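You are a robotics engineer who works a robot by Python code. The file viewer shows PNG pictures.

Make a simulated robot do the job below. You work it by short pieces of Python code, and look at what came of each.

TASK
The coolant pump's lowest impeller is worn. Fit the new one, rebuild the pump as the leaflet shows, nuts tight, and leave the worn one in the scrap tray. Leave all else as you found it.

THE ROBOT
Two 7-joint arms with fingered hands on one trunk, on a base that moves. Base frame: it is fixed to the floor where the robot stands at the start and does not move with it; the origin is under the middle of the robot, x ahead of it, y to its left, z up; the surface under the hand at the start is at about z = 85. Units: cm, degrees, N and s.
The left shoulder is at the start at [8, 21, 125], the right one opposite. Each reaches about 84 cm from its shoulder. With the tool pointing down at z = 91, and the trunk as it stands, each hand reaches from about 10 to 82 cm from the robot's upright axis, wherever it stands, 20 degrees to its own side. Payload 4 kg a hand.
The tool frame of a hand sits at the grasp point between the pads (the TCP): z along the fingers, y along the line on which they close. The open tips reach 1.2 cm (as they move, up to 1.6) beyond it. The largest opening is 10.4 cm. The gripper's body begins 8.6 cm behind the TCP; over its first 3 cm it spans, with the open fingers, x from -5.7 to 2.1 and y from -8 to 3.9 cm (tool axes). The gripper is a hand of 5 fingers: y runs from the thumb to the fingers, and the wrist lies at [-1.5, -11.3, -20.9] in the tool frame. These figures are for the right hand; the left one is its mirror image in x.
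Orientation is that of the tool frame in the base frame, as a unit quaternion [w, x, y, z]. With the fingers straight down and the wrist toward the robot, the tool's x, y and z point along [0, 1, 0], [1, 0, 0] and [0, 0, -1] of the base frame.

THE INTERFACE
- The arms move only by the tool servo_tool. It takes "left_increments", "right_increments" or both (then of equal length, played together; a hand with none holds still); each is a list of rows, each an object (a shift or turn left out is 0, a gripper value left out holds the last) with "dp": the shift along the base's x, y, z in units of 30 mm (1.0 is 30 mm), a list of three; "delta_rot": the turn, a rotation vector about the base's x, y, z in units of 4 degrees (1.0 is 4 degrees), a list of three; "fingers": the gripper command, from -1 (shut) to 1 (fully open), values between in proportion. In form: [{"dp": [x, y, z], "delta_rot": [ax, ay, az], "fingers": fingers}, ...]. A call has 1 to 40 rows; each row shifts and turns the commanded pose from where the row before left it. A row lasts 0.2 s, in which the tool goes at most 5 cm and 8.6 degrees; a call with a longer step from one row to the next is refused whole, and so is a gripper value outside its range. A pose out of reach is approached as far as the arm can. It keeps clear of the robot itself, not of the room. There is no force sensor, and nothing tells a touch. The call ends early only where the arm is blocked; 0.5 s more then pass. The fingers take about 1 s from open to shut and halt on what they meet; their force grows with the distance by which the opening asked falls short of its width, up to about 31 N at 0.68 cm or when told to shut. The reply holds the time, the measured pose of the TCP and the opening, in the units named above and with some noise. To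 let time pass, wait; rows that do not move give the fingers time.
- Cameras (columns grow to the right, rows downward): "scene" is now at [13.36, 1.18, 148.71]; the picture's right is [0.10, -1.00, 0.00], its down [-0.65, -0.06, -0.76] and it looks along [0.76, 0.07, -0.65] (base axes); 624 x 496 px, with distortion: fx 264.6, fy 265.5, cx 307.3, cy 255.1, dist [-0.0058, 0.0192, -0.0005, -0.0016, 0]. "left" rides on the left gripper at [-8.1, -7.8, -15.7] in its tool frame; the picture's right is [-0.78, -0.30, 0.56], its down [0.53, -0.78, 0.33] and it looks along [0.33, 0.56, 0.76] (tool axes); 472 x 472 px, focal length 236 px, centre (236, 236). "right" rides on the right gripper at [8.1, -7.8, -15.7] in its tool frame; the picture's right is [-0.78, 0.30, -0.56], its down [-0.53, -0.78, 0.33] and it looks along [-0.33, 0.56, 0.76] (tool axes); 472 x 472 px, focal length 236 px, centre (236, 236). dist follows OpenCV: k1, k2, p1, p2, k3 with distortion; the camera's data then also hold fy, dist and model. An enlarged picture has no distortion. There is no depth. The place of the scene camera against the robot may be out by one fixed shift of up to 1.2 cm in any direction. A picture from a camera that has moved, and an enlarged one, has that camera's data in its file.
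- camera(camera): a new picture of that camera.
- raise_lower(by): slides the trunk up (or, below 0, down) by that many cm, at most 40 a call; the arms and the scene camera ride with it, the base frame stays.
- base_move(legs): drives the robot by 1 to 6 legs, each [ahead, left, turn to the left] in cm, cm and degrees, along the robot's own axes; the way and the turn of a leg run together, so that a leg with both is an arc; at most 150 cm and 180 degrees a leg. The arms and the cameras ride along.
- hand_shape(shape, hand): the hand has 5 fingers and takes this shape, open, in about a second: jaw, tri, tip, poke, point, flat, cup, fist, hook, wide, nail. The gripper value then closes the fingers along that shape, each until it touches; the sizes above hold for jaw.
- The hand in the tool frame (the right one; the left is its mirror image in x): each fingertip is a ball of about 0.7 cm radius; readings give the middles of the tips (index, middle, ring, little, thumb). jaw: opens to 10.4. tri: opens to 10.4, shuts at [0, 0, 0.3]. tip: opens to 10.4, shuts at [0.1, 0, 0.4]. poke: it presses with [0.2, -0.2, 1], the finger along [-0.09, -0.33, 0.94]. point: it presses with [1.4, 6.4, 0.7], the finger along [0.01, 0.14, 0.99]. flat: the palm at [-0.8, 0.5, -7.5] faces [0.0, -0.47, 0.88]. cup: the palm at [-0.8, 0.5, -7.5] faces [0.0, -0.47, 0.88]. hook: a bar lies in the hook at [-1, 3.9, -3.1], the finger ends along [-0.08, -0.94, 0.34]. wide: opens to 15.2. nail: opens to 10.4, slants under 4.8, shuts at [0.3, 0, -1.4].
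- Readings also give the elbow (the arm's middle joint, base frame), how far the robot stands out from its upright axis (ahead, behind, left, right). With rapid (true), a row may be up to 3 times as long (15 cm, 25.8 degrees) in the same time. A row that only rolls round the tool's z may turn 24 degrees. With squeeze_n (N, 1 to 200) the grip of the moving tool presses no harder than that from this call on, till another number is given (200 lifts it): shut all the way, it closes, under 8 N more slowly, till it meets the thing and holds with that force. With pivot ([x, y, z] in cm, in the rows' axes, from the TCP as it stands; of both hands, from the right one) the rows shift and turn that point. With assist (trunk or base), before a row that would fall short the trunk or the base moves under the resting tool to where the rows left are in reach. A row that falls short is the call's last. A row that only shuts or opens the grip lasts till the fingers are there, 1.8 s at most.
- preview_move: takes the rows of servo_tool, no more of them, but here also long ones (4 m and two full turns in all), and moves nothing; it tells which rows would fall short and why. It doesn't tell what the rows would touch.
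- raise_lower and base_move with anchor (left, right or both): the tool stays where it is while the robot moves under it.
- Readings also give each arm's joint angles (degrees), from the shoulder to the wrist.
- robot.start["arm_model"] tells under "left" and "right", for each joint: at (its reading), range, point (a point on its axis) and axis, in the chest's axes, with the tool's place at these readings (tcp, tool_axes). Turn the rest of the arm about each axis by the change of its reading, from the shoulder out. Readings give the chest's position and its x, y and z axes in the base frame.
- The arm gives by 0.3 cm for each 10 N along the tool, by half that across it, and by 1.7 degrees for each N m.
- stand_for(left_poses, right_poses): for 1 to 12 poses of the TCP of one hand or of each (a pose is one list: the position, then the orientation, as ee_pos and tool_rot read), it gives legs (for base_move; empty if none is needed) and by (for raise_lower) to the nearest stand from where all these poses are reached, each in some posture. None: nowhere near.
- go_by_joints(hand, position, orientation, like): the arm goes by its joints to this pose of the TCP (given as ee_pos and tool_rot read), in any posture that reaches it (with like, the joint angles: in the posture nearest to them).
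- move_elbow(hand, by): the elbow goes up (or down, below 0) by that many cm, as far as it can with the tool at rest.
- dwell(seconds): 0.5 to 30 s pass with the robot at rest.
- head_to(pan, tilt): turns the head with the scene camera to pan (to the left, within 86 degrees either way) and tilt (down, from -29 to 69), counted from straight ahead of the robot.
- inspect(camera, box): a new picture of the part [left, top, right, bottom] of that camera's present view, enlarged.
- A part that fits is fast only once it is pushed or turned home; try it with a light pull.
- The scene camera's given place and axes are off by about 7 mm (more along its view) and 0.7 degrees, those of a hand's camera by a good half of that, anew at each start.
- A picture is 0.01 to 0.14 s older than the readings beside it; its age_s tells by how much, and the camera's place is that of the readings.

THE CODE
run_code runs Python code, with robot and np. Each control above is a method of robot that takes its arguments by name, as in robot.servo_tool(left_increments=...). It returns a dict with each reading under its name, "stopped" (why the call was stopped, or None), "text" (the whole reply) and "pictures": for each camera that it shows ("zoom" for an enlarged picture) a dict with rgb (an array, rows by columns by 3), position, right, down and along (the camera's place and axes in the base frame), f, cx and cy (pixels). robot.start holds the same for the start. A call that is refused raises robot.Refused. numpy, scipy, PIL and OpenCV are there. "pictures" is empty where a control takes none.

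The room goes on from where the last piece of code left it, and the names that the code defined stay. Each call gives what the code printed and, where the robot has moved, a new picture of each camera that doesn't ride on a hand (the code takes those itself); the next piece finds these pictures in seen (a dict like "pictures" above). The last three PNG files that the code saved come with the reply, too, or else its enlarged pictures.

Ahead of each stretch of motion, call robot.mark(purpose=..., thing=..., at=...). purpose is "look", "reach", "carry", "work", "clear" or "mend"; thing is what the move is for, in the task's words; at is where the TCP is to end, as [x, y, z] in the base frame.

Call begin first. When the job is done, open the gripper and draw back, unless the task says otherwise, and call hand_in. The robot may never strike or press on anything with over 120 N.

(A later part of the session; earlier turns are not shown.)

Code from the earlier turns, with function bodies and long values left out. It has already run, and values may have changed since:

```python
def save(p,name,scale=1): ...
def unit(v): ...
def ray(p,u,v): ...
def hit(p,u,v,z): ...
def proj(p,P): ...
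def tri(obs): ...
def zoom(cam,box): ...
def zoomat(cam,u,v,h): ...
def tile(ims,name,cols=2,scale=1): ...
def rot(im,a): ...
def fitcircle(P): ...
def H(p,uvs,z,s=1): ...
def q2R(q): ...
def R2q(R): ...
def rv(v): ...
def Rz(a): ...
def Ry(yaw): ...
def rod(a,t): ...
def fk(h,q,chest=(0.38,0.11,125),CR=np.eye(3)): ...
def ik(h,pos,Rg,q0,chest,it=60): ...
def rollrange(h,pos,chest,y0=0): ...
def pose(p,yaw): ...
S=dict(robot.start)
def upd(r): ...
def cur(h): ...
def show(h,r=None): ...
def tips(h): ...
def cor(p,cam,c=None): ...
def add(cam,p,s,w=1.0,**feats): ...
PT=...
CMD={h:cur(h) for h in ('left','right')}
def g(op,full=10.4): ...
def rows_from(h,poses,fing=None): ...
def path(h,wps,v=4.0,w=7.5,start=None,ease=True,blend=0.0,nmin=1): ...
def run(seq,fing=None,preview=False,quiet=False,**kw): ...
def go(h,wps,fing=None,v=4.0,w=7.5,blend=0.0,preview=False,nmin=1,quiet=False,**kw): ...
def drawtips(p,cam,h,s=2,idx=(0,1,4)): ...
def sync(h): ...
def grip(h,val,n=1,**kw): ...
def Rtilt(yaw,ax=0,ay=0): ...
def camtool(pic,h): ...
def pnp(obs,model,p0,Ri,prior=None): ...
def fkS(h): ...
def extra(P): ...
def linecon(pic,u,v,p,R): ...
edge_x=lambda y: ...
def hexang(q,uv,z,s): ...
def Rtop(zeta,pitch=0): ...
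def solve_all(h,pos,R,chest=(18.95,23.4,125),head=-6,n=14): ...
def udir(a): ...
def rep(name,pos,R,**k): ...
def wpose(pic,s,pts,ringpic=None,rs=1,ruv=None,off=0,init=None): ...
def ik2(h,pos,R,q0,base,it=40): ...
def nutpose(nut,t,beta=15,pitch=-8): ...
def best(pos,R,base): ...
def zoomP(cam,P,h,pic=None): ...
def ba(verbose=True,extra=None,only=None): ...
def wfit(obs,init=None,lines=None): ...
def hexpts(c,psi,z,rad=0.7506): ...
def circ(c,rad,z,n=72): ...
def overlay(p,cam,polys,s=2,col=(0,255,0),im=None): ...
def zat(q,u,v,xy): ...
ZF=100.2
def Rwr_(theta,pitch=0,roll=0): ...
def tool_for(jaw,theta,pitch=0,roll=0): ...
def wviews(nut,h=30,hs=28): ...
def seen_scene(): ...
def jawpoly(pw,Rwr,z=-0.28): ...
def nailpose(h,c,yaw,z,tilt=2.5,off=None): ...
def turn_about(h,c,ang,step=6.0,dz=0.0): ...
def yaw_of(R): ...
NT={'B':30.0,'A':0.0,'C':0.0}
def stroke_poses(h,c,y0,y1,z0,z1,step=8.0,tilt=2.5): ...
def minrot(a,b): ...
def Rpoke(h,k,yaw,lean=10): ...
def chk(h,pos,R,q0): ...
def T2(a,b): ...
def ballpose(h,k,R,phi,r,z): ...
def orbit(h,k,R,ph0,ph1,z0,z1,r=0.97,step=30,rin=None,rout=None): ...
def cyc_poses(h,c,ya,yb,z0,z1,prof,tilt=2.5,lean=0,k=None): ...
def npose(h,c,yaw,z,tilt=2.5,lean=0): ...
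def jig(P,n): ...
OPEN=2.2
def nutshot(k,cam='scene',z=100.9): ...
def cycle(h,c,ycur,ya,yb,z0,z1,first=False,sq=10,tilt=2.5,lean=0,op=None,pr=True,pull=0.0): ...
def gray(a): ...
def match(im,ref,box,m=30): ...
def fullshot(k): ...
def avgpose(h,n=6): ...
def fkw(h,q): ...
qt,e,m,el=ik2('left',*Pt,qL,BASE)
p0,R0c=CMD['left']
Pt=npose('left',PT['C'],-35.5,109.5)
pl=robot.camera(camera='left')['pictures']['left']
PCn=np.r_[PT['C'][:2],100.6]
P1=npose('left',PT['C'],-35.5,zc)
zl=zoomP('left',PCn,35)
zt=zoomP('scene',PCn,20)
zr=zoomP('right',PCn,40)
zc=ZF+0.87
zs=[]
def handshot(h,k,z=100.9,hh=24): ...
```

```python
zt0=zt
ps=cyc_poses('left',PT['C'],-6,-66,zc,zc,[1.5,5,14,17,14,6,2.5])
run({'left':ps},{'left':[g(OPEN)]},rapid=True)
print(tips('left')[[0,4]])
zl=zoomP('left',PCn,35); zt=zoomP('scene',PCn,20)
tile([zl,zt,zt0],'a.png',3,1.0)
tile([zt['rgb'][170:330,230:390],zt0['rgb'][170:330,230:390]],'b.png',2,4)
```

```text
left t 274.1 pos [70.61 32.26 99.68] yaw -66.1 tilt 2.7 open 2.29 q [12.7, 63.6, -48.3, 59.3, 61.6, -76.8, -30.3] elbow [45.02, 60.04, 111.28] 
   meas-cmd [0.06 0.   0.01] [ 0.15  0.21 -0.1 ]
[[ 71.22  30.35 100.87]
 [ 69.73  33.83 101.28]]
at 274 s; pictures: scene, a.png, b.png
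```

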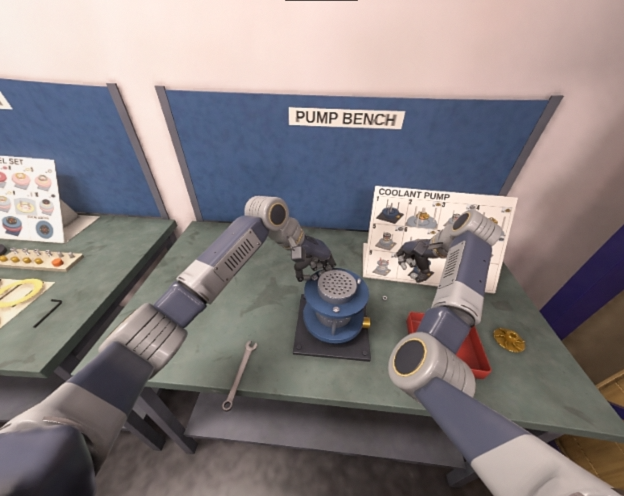

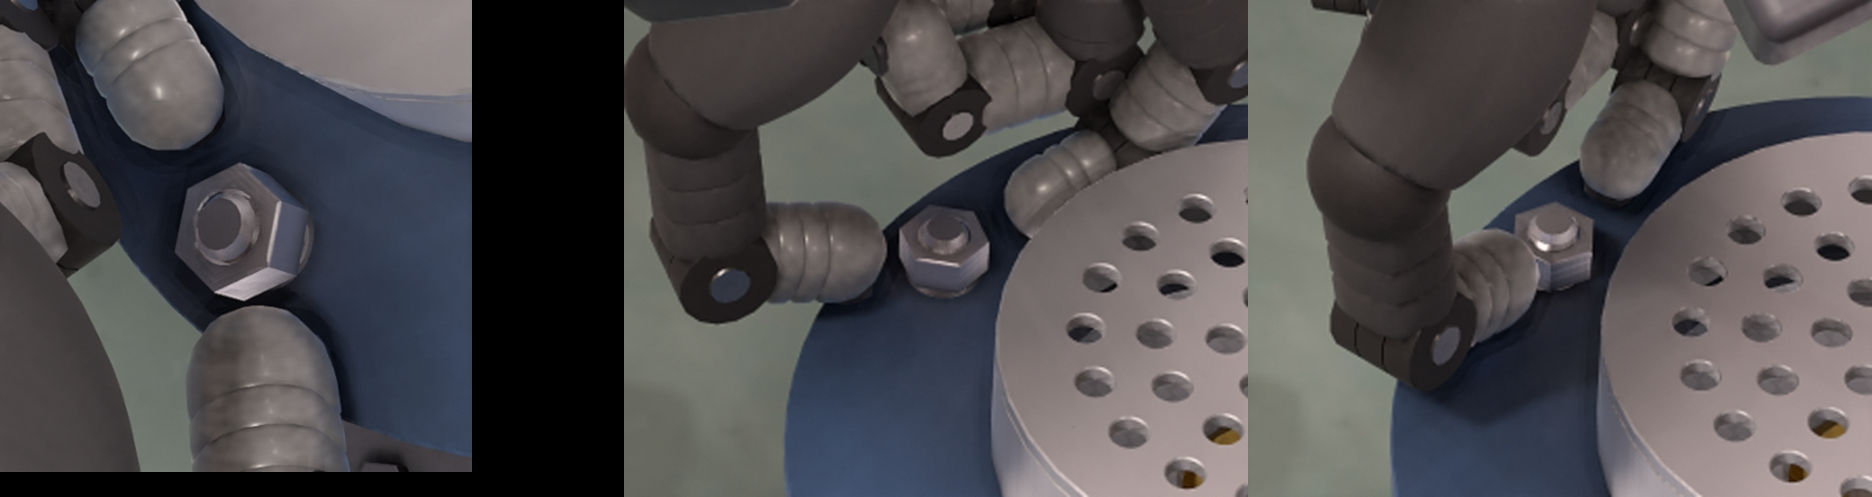

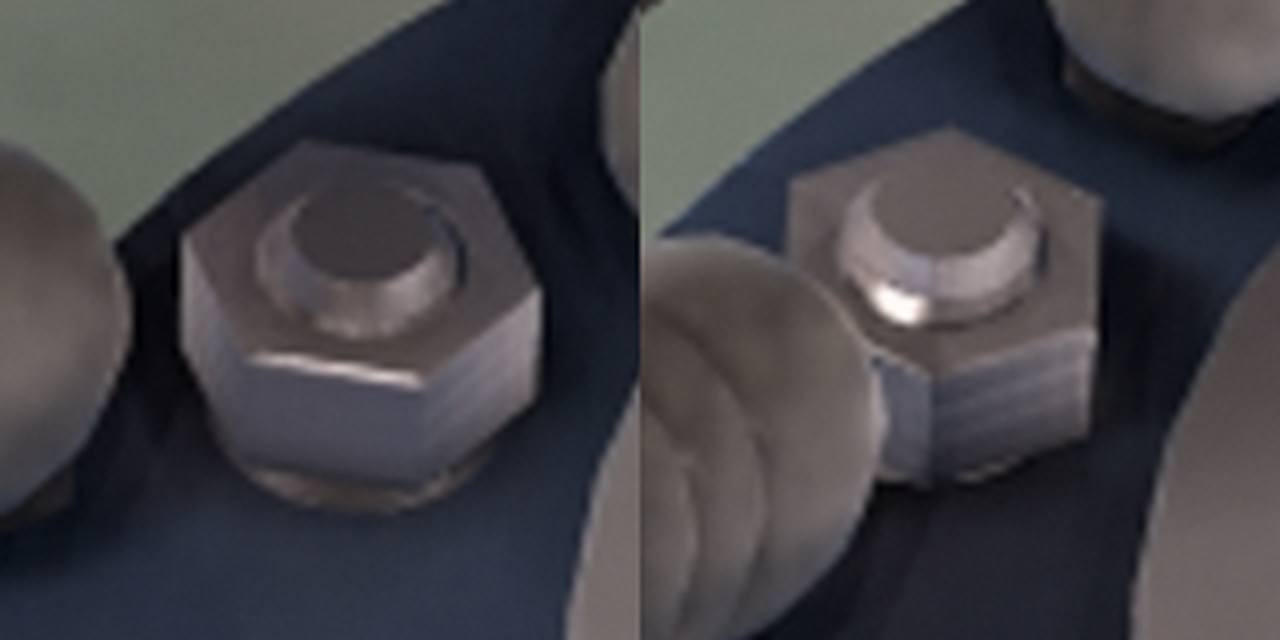

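```python
zs=[]
for k in range(18):
    zc=ZF+0.87+min(0.08,max(0,(NT['C']-400)/360*0.05))
    r=cycle('left',PT['C'],-6,-66,-6,zc,zc+0.03,sq=12 if k<4 else 10,first=(k==0)); NT['C']+=60
    if k%3==2: zs.append(handshot('left','C'))
    e=cur('left')[0]-CMD['left'][0]
    if r['stopped'] or np.linalg.norm(e[:2])>0.45 or S['left_opening']<0.3: print('odd'); zs.append(handshot('left','C')); break
print(NT); tile(zs,'a.png',3,1.4)
```

```text
t 276.6 open 0.83 tipz 100.93 101.31 mid [-0.08 -0.05] err [-0.01  0.07 -0.05] stop None
t 280.2 open 0.89 tipz 100.99 101.30 mid [-0.08 -0.07] err [-0.02  0.1  -0.07] stop None
t 283.9 open 0.86 tipz 100.90 101.29 mid [-0.04 -0.  ] err [-0.02  0.04 -0.08] stop None
t 287.8 open 0.77 tipz 100.83 101.27 mid [-0.13 -0.09] err [-0.02  0.02 -0.11] stop None
t 291.5 open 0.71 tipz 100.85 101.23 mid [-0.16  0.01] err [-0.09  0.11 -0.18] stop None
t 295.2 open 0.77 tipz 100.80 101.24 mid [-0.2  -0.08] err [-0.1   0.01 -0.13] stop None
t 298.8 open 0.7 tipz 101.13 101.30 mid [-0.15 -0.08] err [-0.07  0.04 -0.05] stop None
t 302.6 open 0.78 tipz 100.96 101.43 mid [-0.12  0.08] err [-0.05  0.11  0.03] stop None
t 306.2 open 0.78 tipz 101.04 101.49 mid [0.02 0.01] err [-0.06  0.13  0.04] stop None
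t 309.9 open 0.73 tipz 101.06 101.50 mid [-0.05 -0.03] err [-0.07  0.08  0.05] stop None
t 313.6 open 0.88 tipz 101.11 101.50 mid [-0.08  0.08] err [-0.09  0.1   0.03] stop None
t 317.4 open 0.88 tipz 101.07 101.41 mid [-0.02  0.02] err [-0.05  0.14 -0.09] stop None
t 320.9 open 0.86 tipz 101.11 101.54 mid [0.05 0.08] err [-0.03  0.14 -0.05] stop None
t 324.5 open 0.87 tipz 101.36 101.63 mid [-0.13  0.38] err [-0.19  0.35  0.19] stop None
t 328.0 open 1.02 tipz 101.08 101.28 mid [-0.03  0.06] err [-0.12  0.09 -0.09] stop None
t 331.6 open 0.93 tipz 101.07 101.37 mid [-0.04 -0.07] err [-0.08 -0.02 -0.09] stop None
t 335.3 open 1.07 tipz 101.19 101.38 mid [-0.09  0.37] err [-0.26  0.37 -0.02] stop None
odd
{'B': 1651, 'A': 0.0, 'C': 1349.5}
at 335 s; pictures: scene, a.png
```

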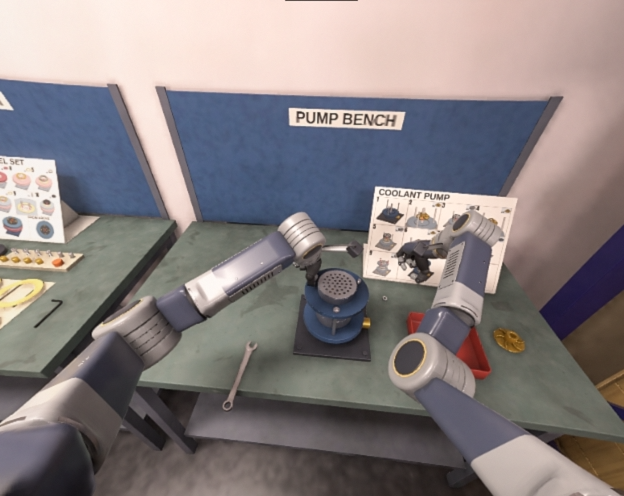

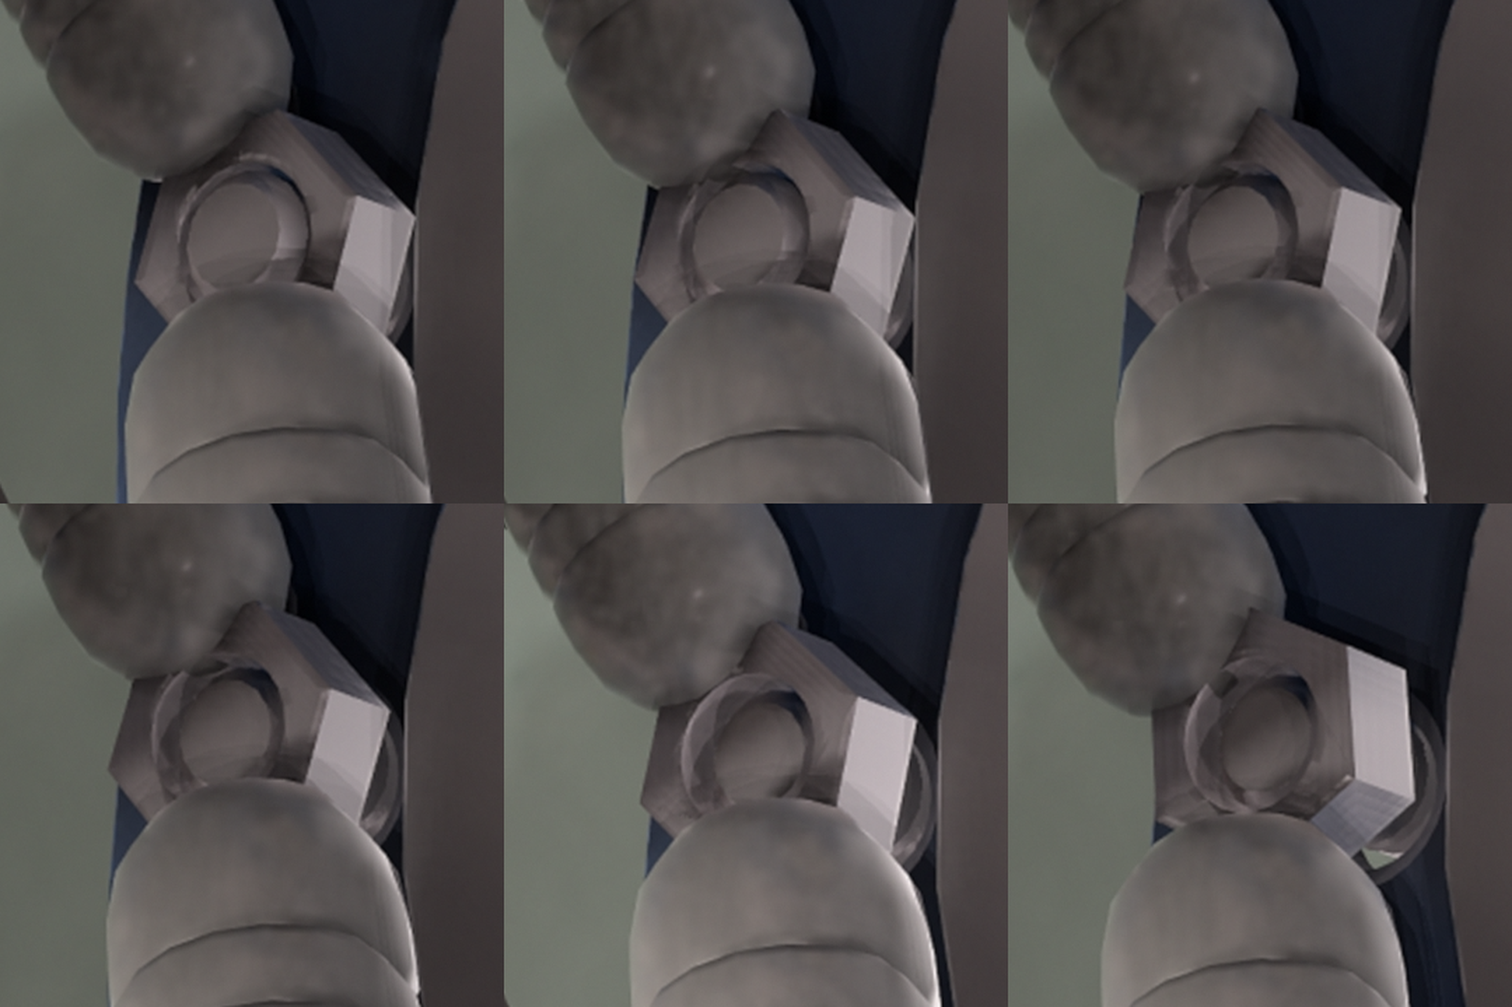

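```python
zs=[]; zc=ZF+0.92
for k in range(4):
    r=cycle('left',PT['C'],-6,-66,-6,zc,zc+0.03,sq=10,pull=0.25 if k==3 else 0); NT['C']+=60
    zs.append(handshot('left','C',101.2))
print(NT,S['left_joint angles'],S['left_elbow']); tile(zs,'a.png',2,1.6)
```

```text
t 339.0 open 0.86 tipz 101.04 101.31 mid [-0.02  0.  ] err [-0.07  0.08 -0.11] stop None
t 342.7 open 0.95 tipz 101.12 101.30 mid [0.12 0.45] err [-0.03  0.47 -0.1 ] stop None
t 346.3 open 1.06 tipz 100.95 101.28 mid [-0.    0.12] err [-0.19  0.16 -0.15] stop None
t 350.2 open 1.09 tipz 101.25 101.61 mid [-0.02  0.24] err [-0.25  0.34 -0.08] stop None
{'B': 1651, 'A': 0.0, 'C': 1589.5} [14.4, 68.2, -69.3, 74.6, 35.7, -81.1, 52.2] [46.15, 61.39, 114.08]
at 350 s; pictures: scene, a.png
```

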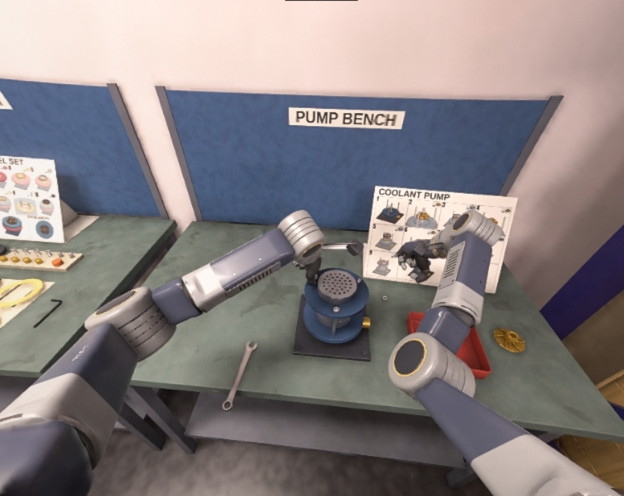

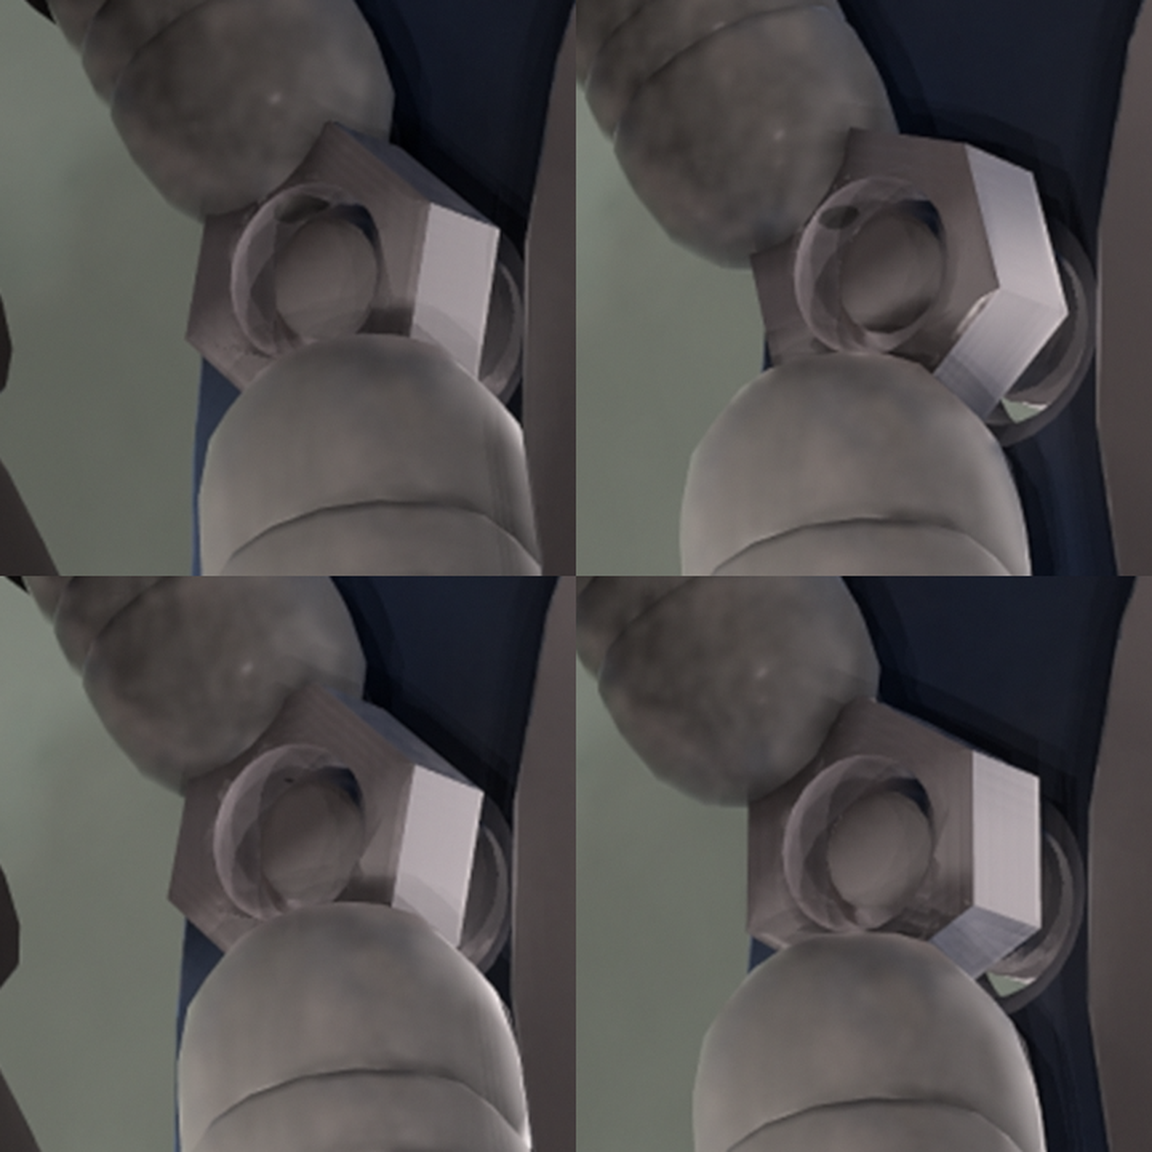

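```python
cC=np.array(PT['C'][:2])+[0.06,-0.12]
zs=[]
r=cycle('left',cC,-6,-66,-6,zc,zc+0.03,sq=8,pull=0.25); NT['C']+=60
zs.append(handshot('left','C',101.2)); zs.append(zoomP('scene',PCn,20)['rgb'][70:430,130:490])
print(NT); tile(zs,'a.png',2,1.8)
```

```text
t 354.1 open 1.02 tipz 101.16 101.32 mid [-0.23  0.19] err [-0.26  0.24 -0.26] stop None
{'B': 1651, 'A': 0.0, 'C': 1649.5}
at 354 s; pictures: scene, a.png
```

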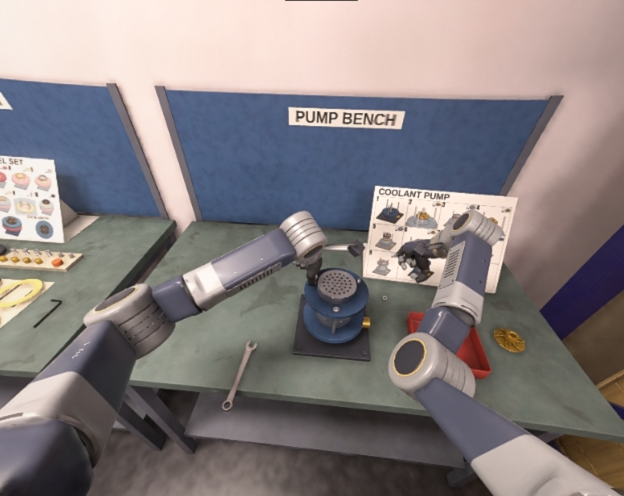

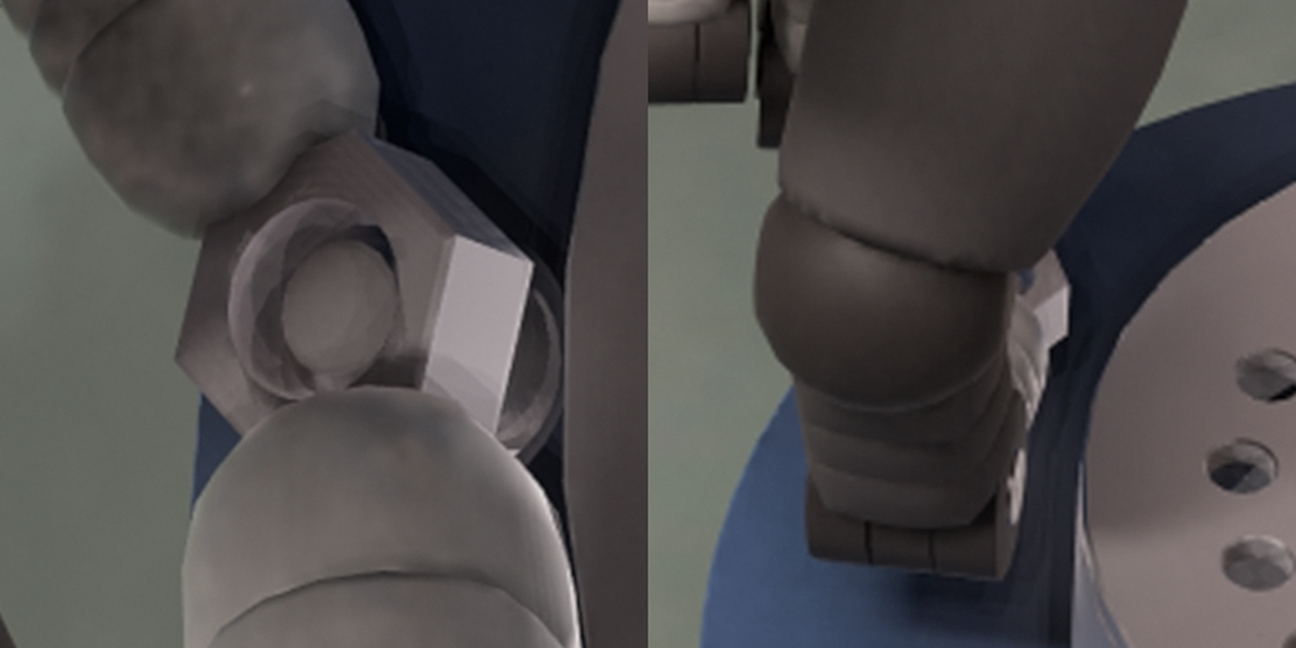

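```python
zs=[zs[0]]
r=cycle('left',cC,-6,-66,-6,zc,zc+0.03,sq=8,pull=0.25); NT['C']+=60
zs.append(handshot('left','C',101.2))
print(NT); tile(zs,'a.png',2,1.8)
```

```text
t 358.0 open 0.95 tipz 101.10 101.48 mid [-0.18  0.05] err [-0.3   0.21 -0.22] stop None
{'B': 1651, 'A': 0.0, 'C': 1709.5}
at 358 s; pictures: scene, a.png
```

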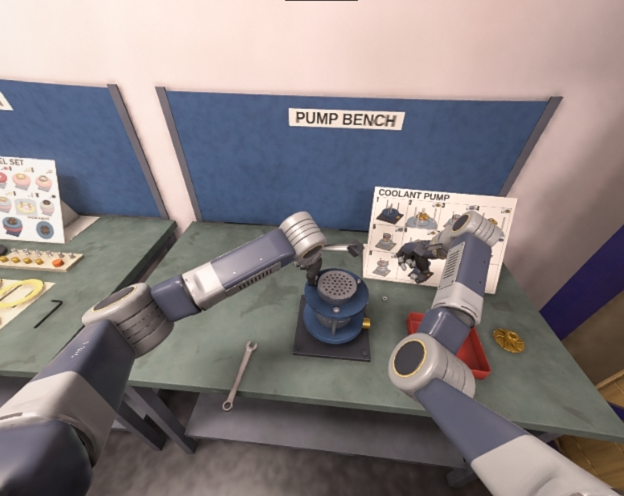

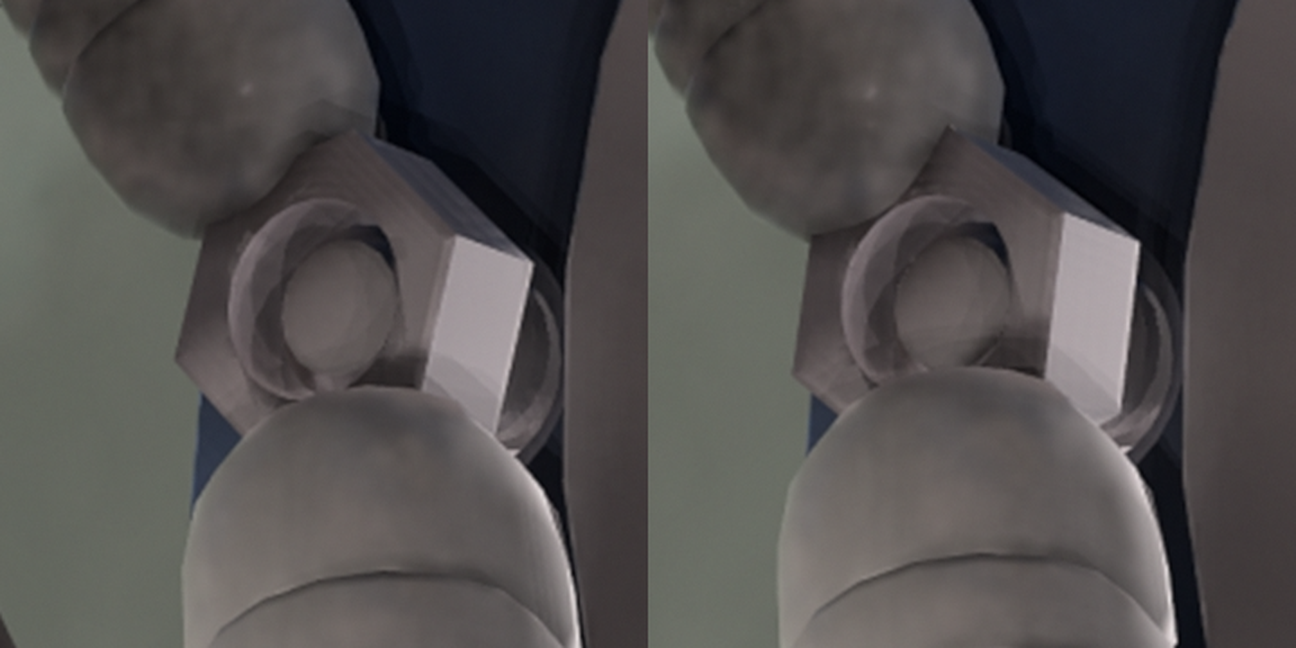

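```python
zl=zoomP('left',np.r_[PT['C'][:2],101.2],24); q=cor(zl,'left'); save(zl,'a.png',2.4)
X0=np.r_[PT['C'][:2],101.07]
for d in (0.1,0.2,0.3,0.4): print(d,((proj(q,X0+[0,0,d])-proj(q,X0))*2.4).round(1))
```

```text
0.1 [[-16.4  -5.7]]
0.2 [[-32.9 -11.4]]
0.3 [[-49.6 -17.2]]
0.4 [[-66.5 -23. ]]
at 358 s; pictures: a.png
```

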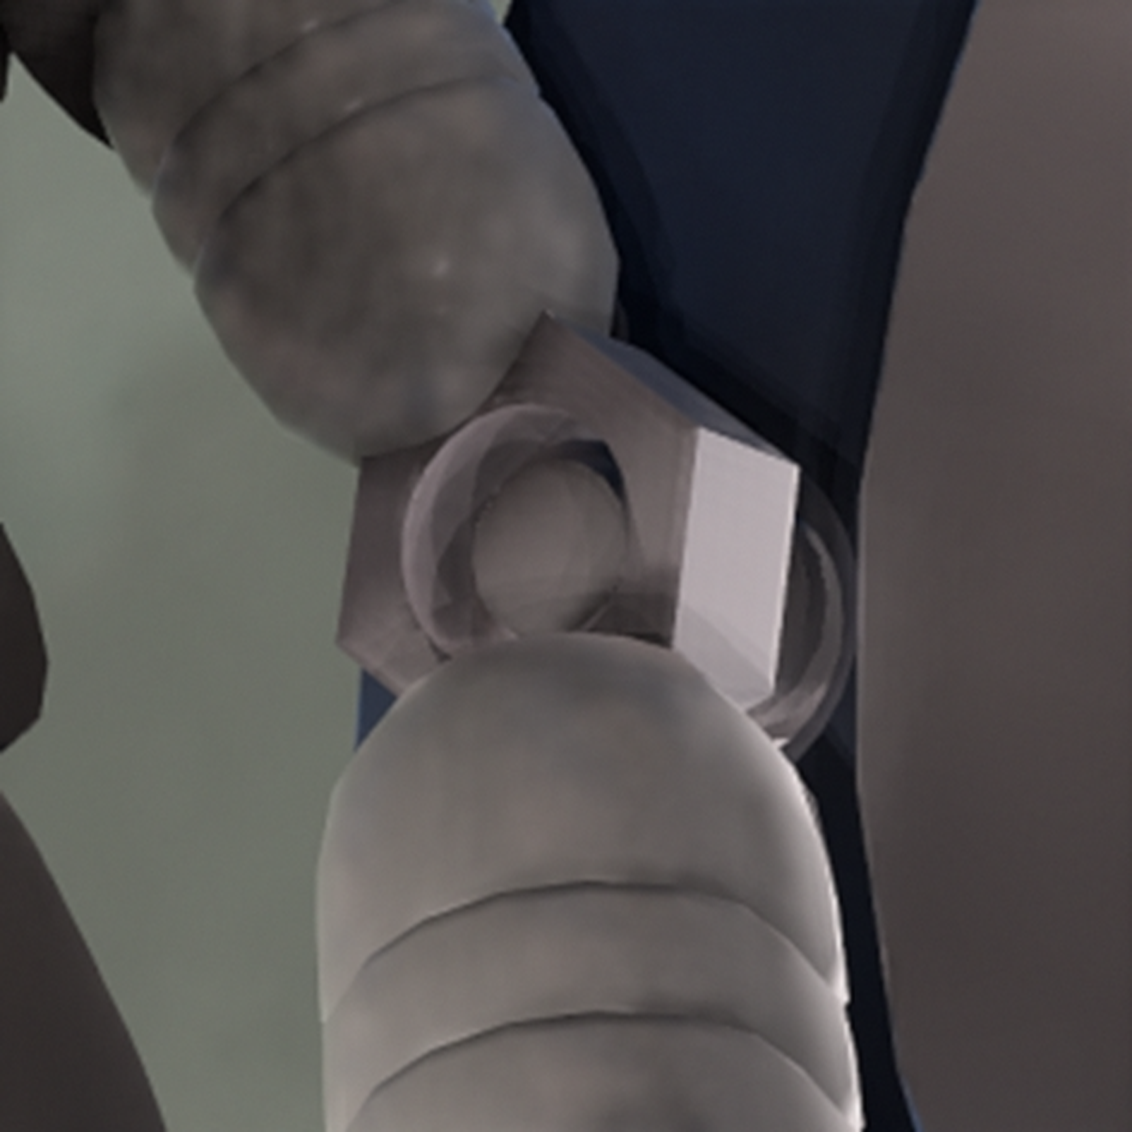

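```python
zs=[]
ps=cyc_poses('left',cC,-6,-66,zc,zc,[1.5,5,14,17,14,6,2.5])
run({'left':ps},{'left':[g(OPEN+0.2)]},rapid=True,squeeze_n=13)
zs.append(handshot('left','C',101.2)); zs.append(zoomP('scene',PCn,20)['rgb'][70:430,130:490])
ps=[npose('left',cC,-65.5,zc)]*2+cyc_poses('left',cC,-66,-36,zc,zc,[4,9,10,7])
run({'left':ps},{'left':[-1]},rapid=True,squeeze_n=13)
zs.append(handshot('left','C',101.2)); zs.append(zoomP('scene',PCn,20)['rgb'][70:430,130:490])
run({'left':cyc_poses('left',cC,-36,-6,zc,zc+0.03,[7,10,9,4])},rapid=True)
zs.append(handshot('left','C',101.2)); zs.append(zoomP('scene',PCn,20)['rgb'][70:430,130:490])
NT['C']+=60
tile([zs[i] for i in (0,2,4,1,3,5)],'a.png',3,1.5)
```

```text
left t 359.9 pos [70.34 32.4  99.66] yaw -65.9 tilt 2.4 open 2.49 q [18.3, 70.0, -65.0, 60.4, 74.9, -68.8, -26.7] elbow [45.8, 62.72, 114.92] 
   meas-cmd [-0.27  0.26 -0.06] [-0.18  0.13  0.13]
left t 361.7 pos [70.48 32.73 99.63] yaw -35.8 tilt 2.5 open 1.18 q [20.6, 69.9, -71.6, 72.2, 55.0, -66.8, 17.1] elbow [45.59, 64.3, 115.11] 
   meas-cmd [-0.06  0.48 -0.09] [-0.1   0.09  0.16]
left t 362.9 pos [70.14 32.9  99.7 ] yaw -5.8 tilt 2.3 open 0.74 q [15.4, 70.1, -73.1, 74.6, 37.8, -79.1, 54.5] elbow [46.16, 61.99, 115.48] 
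   meas-cmd [-0.29  0.59 -0.05] [-0.14 -0.22  0.16]
at 363 s; pictures: scene, a.png
```

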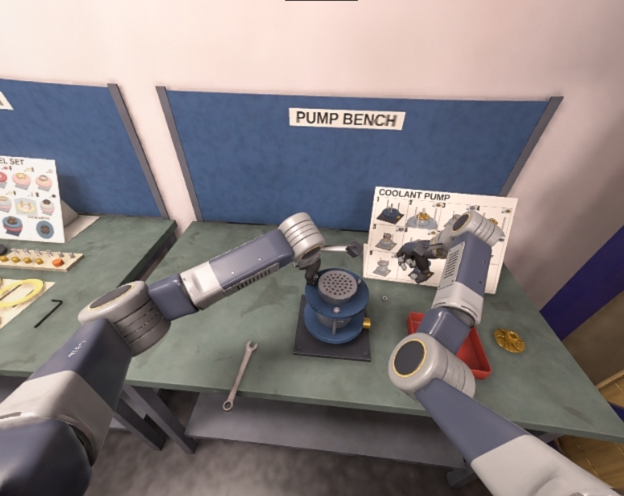

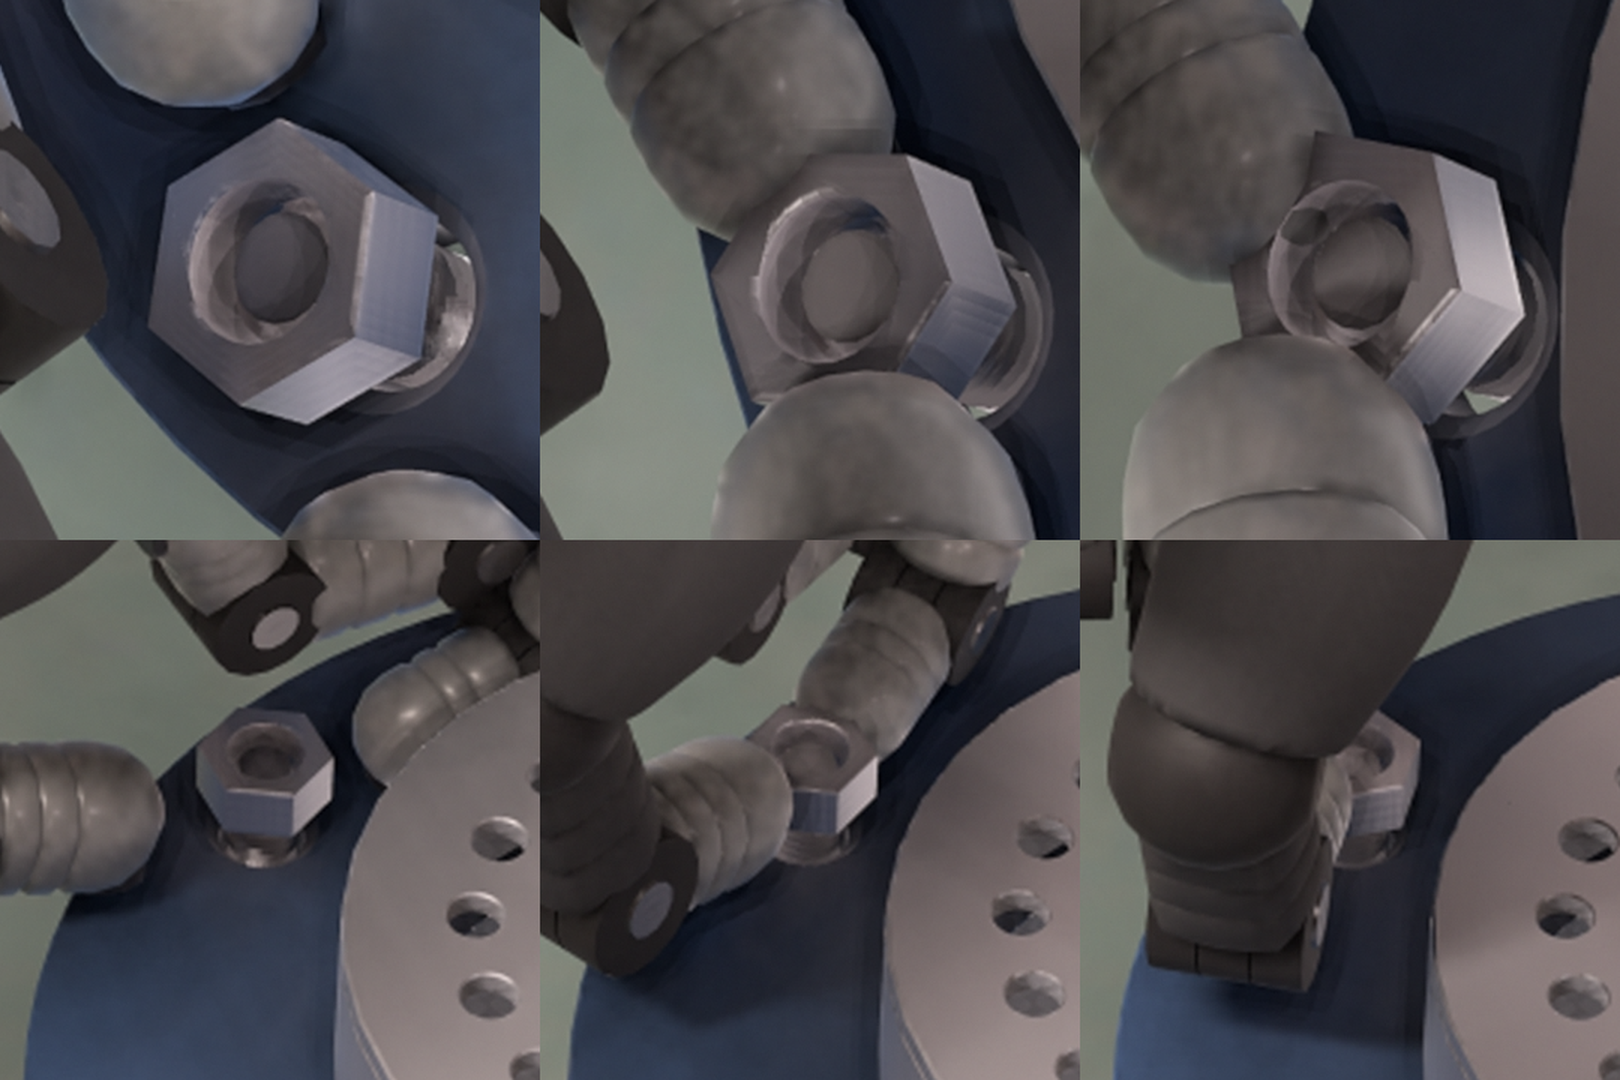

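```python
def recentre(h,gain=0.8,dead=0.06):
    p,R=cur(h); e=p-CMD[h][0]
    if np.linalg.norm(e)>dead: CMD[h]=(CMD[h][0]+gain*e,CMD[h][1])
    return e
def back(h,c,ya,yb,z,tilt=2.5,lean=0,op=2.4):
    return cyc_poses(h,c,ya,yb,z,z,[0.7,3,13,18,16,7,2.3],tilt,lean),[g(op)]+[None]*6
def stroke(h,c,ya,yb,z,dz=0.02,sq=13,tilt=2.5,lean=0,op=2.4,ret=True,pull=0.0,yret=None,gain=0.8):
    """from open at ya: close, turn to yb, (open, swing back)"""
    e=recentre(h,gain)
    ps=[npose(h,c,ya,z,tilt,lean)]+[npose(h,c,ya+np.sign(yb-ya)*0.7,z,tilt,lean)]*2; f=[None,-1,None]
    b=cyc_poses(h,c,ya,yb,z,z+dz,[4,9,11,11,11,9,5],tilt,lean); ps+=b; f+=[None]*len(b)
    if pull: ps+=[(ps[-1][0]+[0,0,pull],ps[-1][1])]; f+=[None]
    if ret:
        b,fb=back(h,c,yb,ya if yret is None else yret,z+dz,tilt,lean,op); ps+=b; f+=fb
    r=run({h:ps},{h:f},quiet=True,rapid=True,squeeze_n=sq)
    print(f"t {S['time_s']} corr {e.round(2)} now {(cur(h)[0]-CMD[h][0]).round(2)} open {S[h+'_opening']} stop {r['stopped']}")
    return r
def sshot(k,z=100.9): return zoomP('scene',np.r_[PT[k][:2],z],20)['rgb'][170:330,232:392]
cC=np.array(PT['C'][:2])
ps,f=back('left',cC,-6,-66,zc); run({'left':ps},{'left':f},rapid=True)
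zs=[sshot('C')]; zh=[handshot('left','C',101.2)]
for k in range(2):
    stroke('left',cC,-66,-6,zc,gain=1.0 if k==0 else 0.8); zs.append(sshot('C')); zh.append(handshot('left','C',101.2))
tile(zs,'a.png',3,3.2); tile(zh,'b.png',3,1.4)
```

```text
left t 364.7 pos [70.37 32.57 99.6 ] yaw -66.0 tilt 2.5 open 2.36 q [18.8, 70.5, -66.3, 60.5, 76.2, -68.1, -26.8] elbow [45.72, 63.01, 115.44] 
   meas-cmd [-0.18  0.31 -0.12] [-0.05  0.04  0.01]
t 368.6 corr [-0.18  0.31 -0.12] now [-0.14  0.01  0.03] open 2.4 stop None
t 372.3 corr [-0.14  0.01  0.03] now [ 0.16  0.05 -0.12] open 2.49 stop None
at 372 s; pictures: scene, a.png, b.png
```

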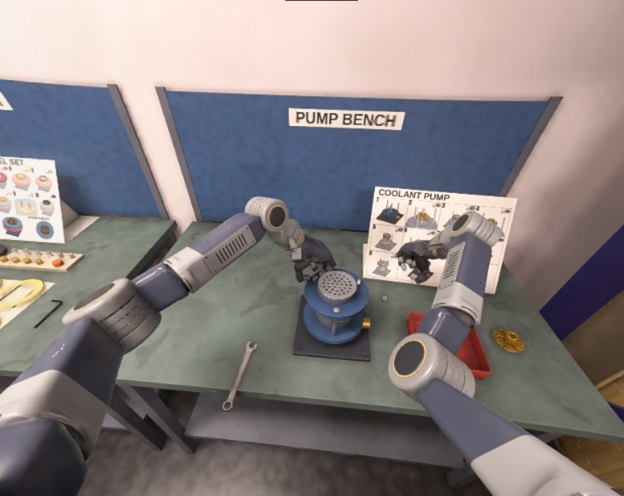

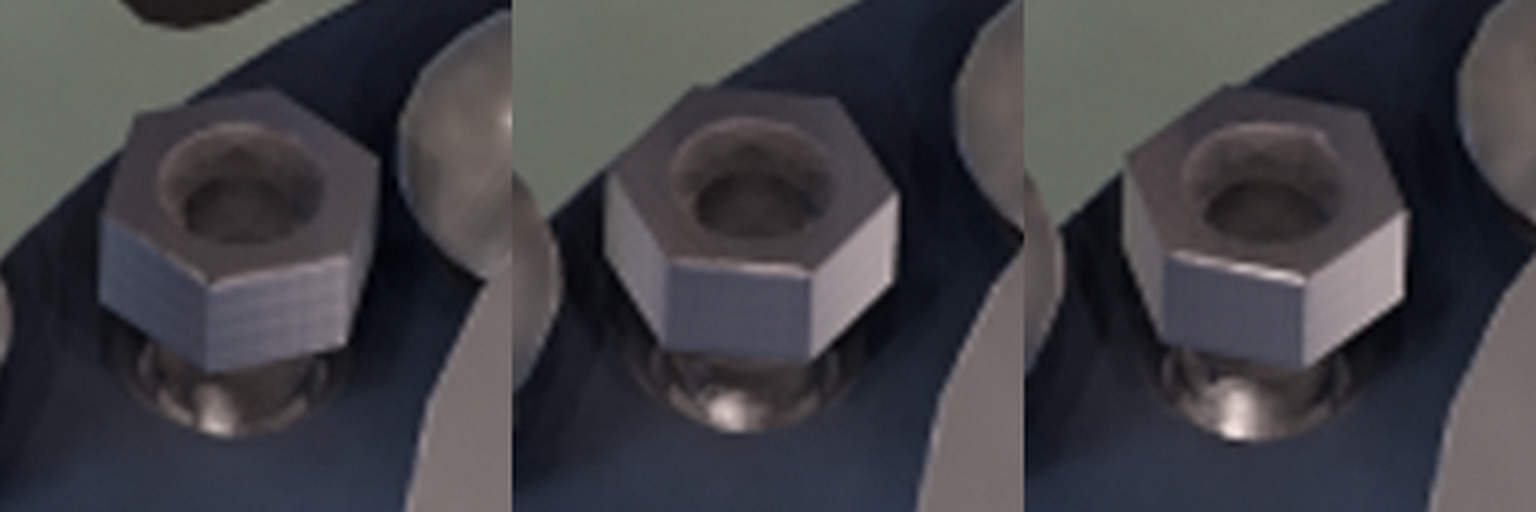

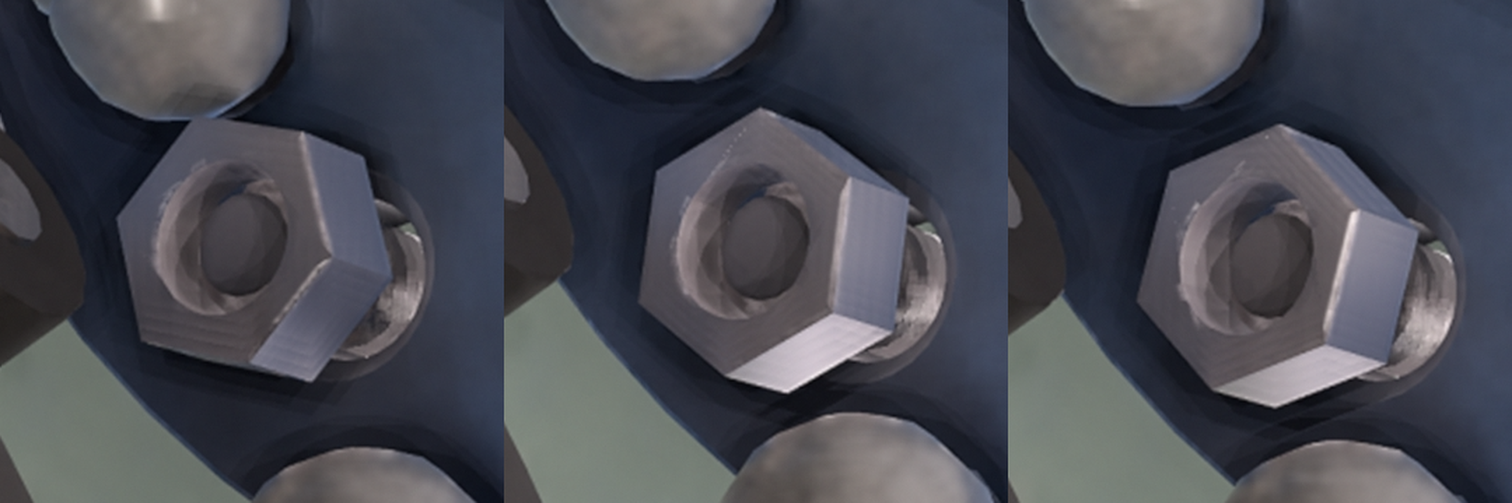

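```python
zs=[]; zh=[]
for k in range(2):
    stroke('left',cC,-66,-6,zc,gain=0.6); zs.append(sshot('C')); zh.append(handshot('left','C',101.2))
stroke('left',cC,-66,-6,zc,gain=0.6,ret=False,pull=0.25,sq=12); zh.append(handshot('left','C',101.2))
tile(zs,'a.png',3,3.2); tile(zh,'b.png',3,1.4)
```

```text
t 376.1 corr [ 0.16  0.05 -0.12] now [-0.17 -0.09  0.07] open 2.39 stop None
t 379.8 corr [-0.17 -0.09  0.07] now [0.11 0.07 0.09] open 2.4 stop None
t 382.2 corr [0.11 0.07 0.09] now [-0.05 -0.05 -0.26] open 0.71 stop None
at 382 s; pictures: scene, a.png, b.png
```

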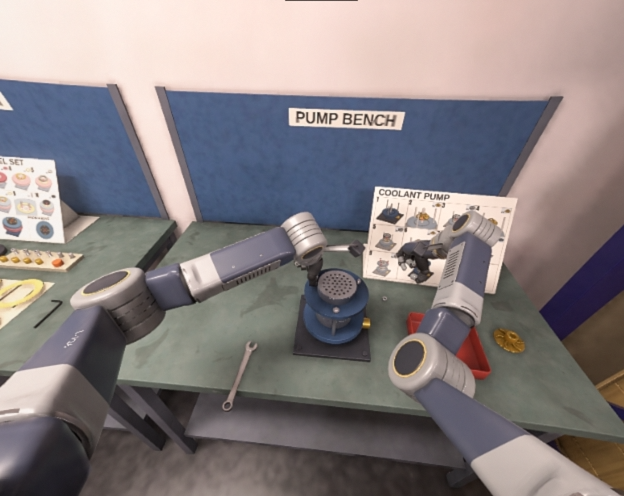

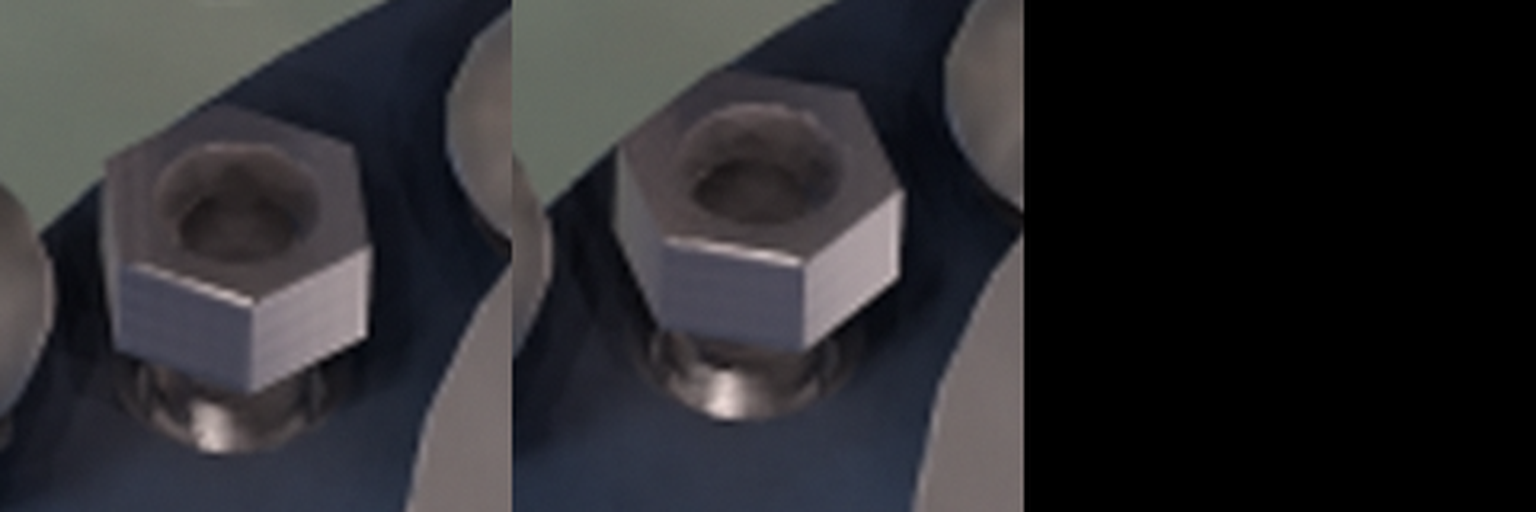

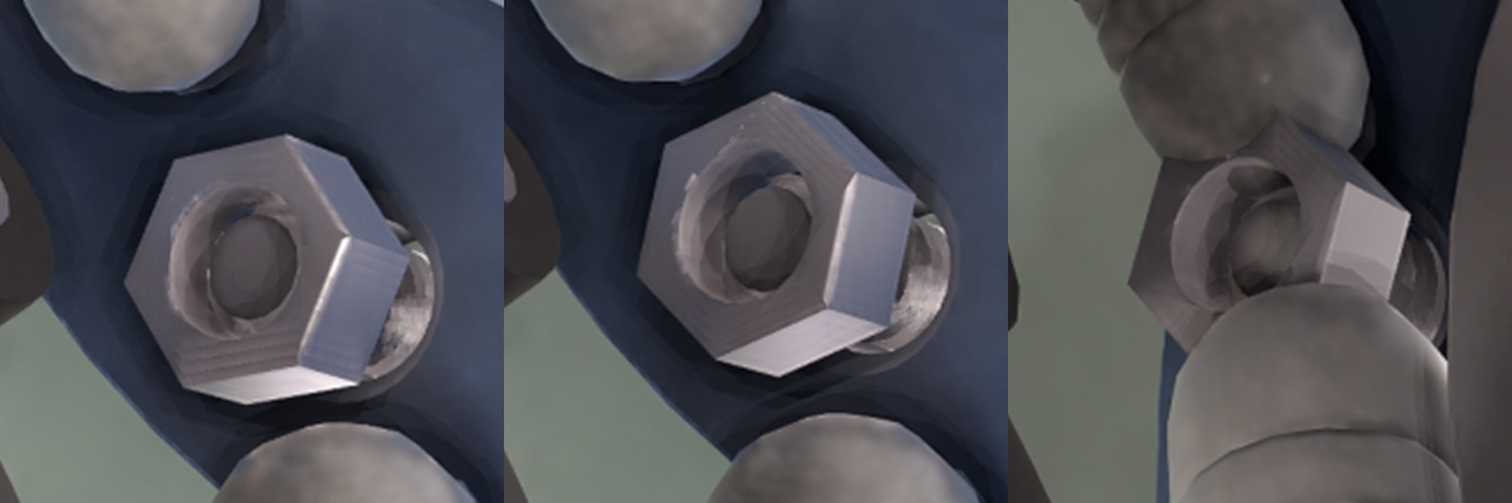

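```python
p0,R0c=CMD['left']
run({'left':[(p0+[0,0,d],R0c) for d in (0.15,0.35)]})
zh=[zh[-1],handshot('left','C',101.2),zoomP('scene',PCn,20)['rgb'][70:430,130:490]]
print(tips('left')[[0,4]])
tile(zh,'b.png',3,1.5)
```

```text
left t 382.9 pos [ 70.26  32.42 100.26] yaw -5.7 tilt 2.4 open 0.72 q [15.7, 74.7, -78.3, 74.0, 43.1, -77.0, 57.4] elbow [47.18, 62.25, 117.84] 
   meas-cmd [-0.11 -0.01 -0.08] [-0.13 -0.06  0.33]
[[ 71.32  31.93 101.5 ]
 [ 69.    32.29 101.9 ]]
at 383 s; pictures: scene, b.png
```

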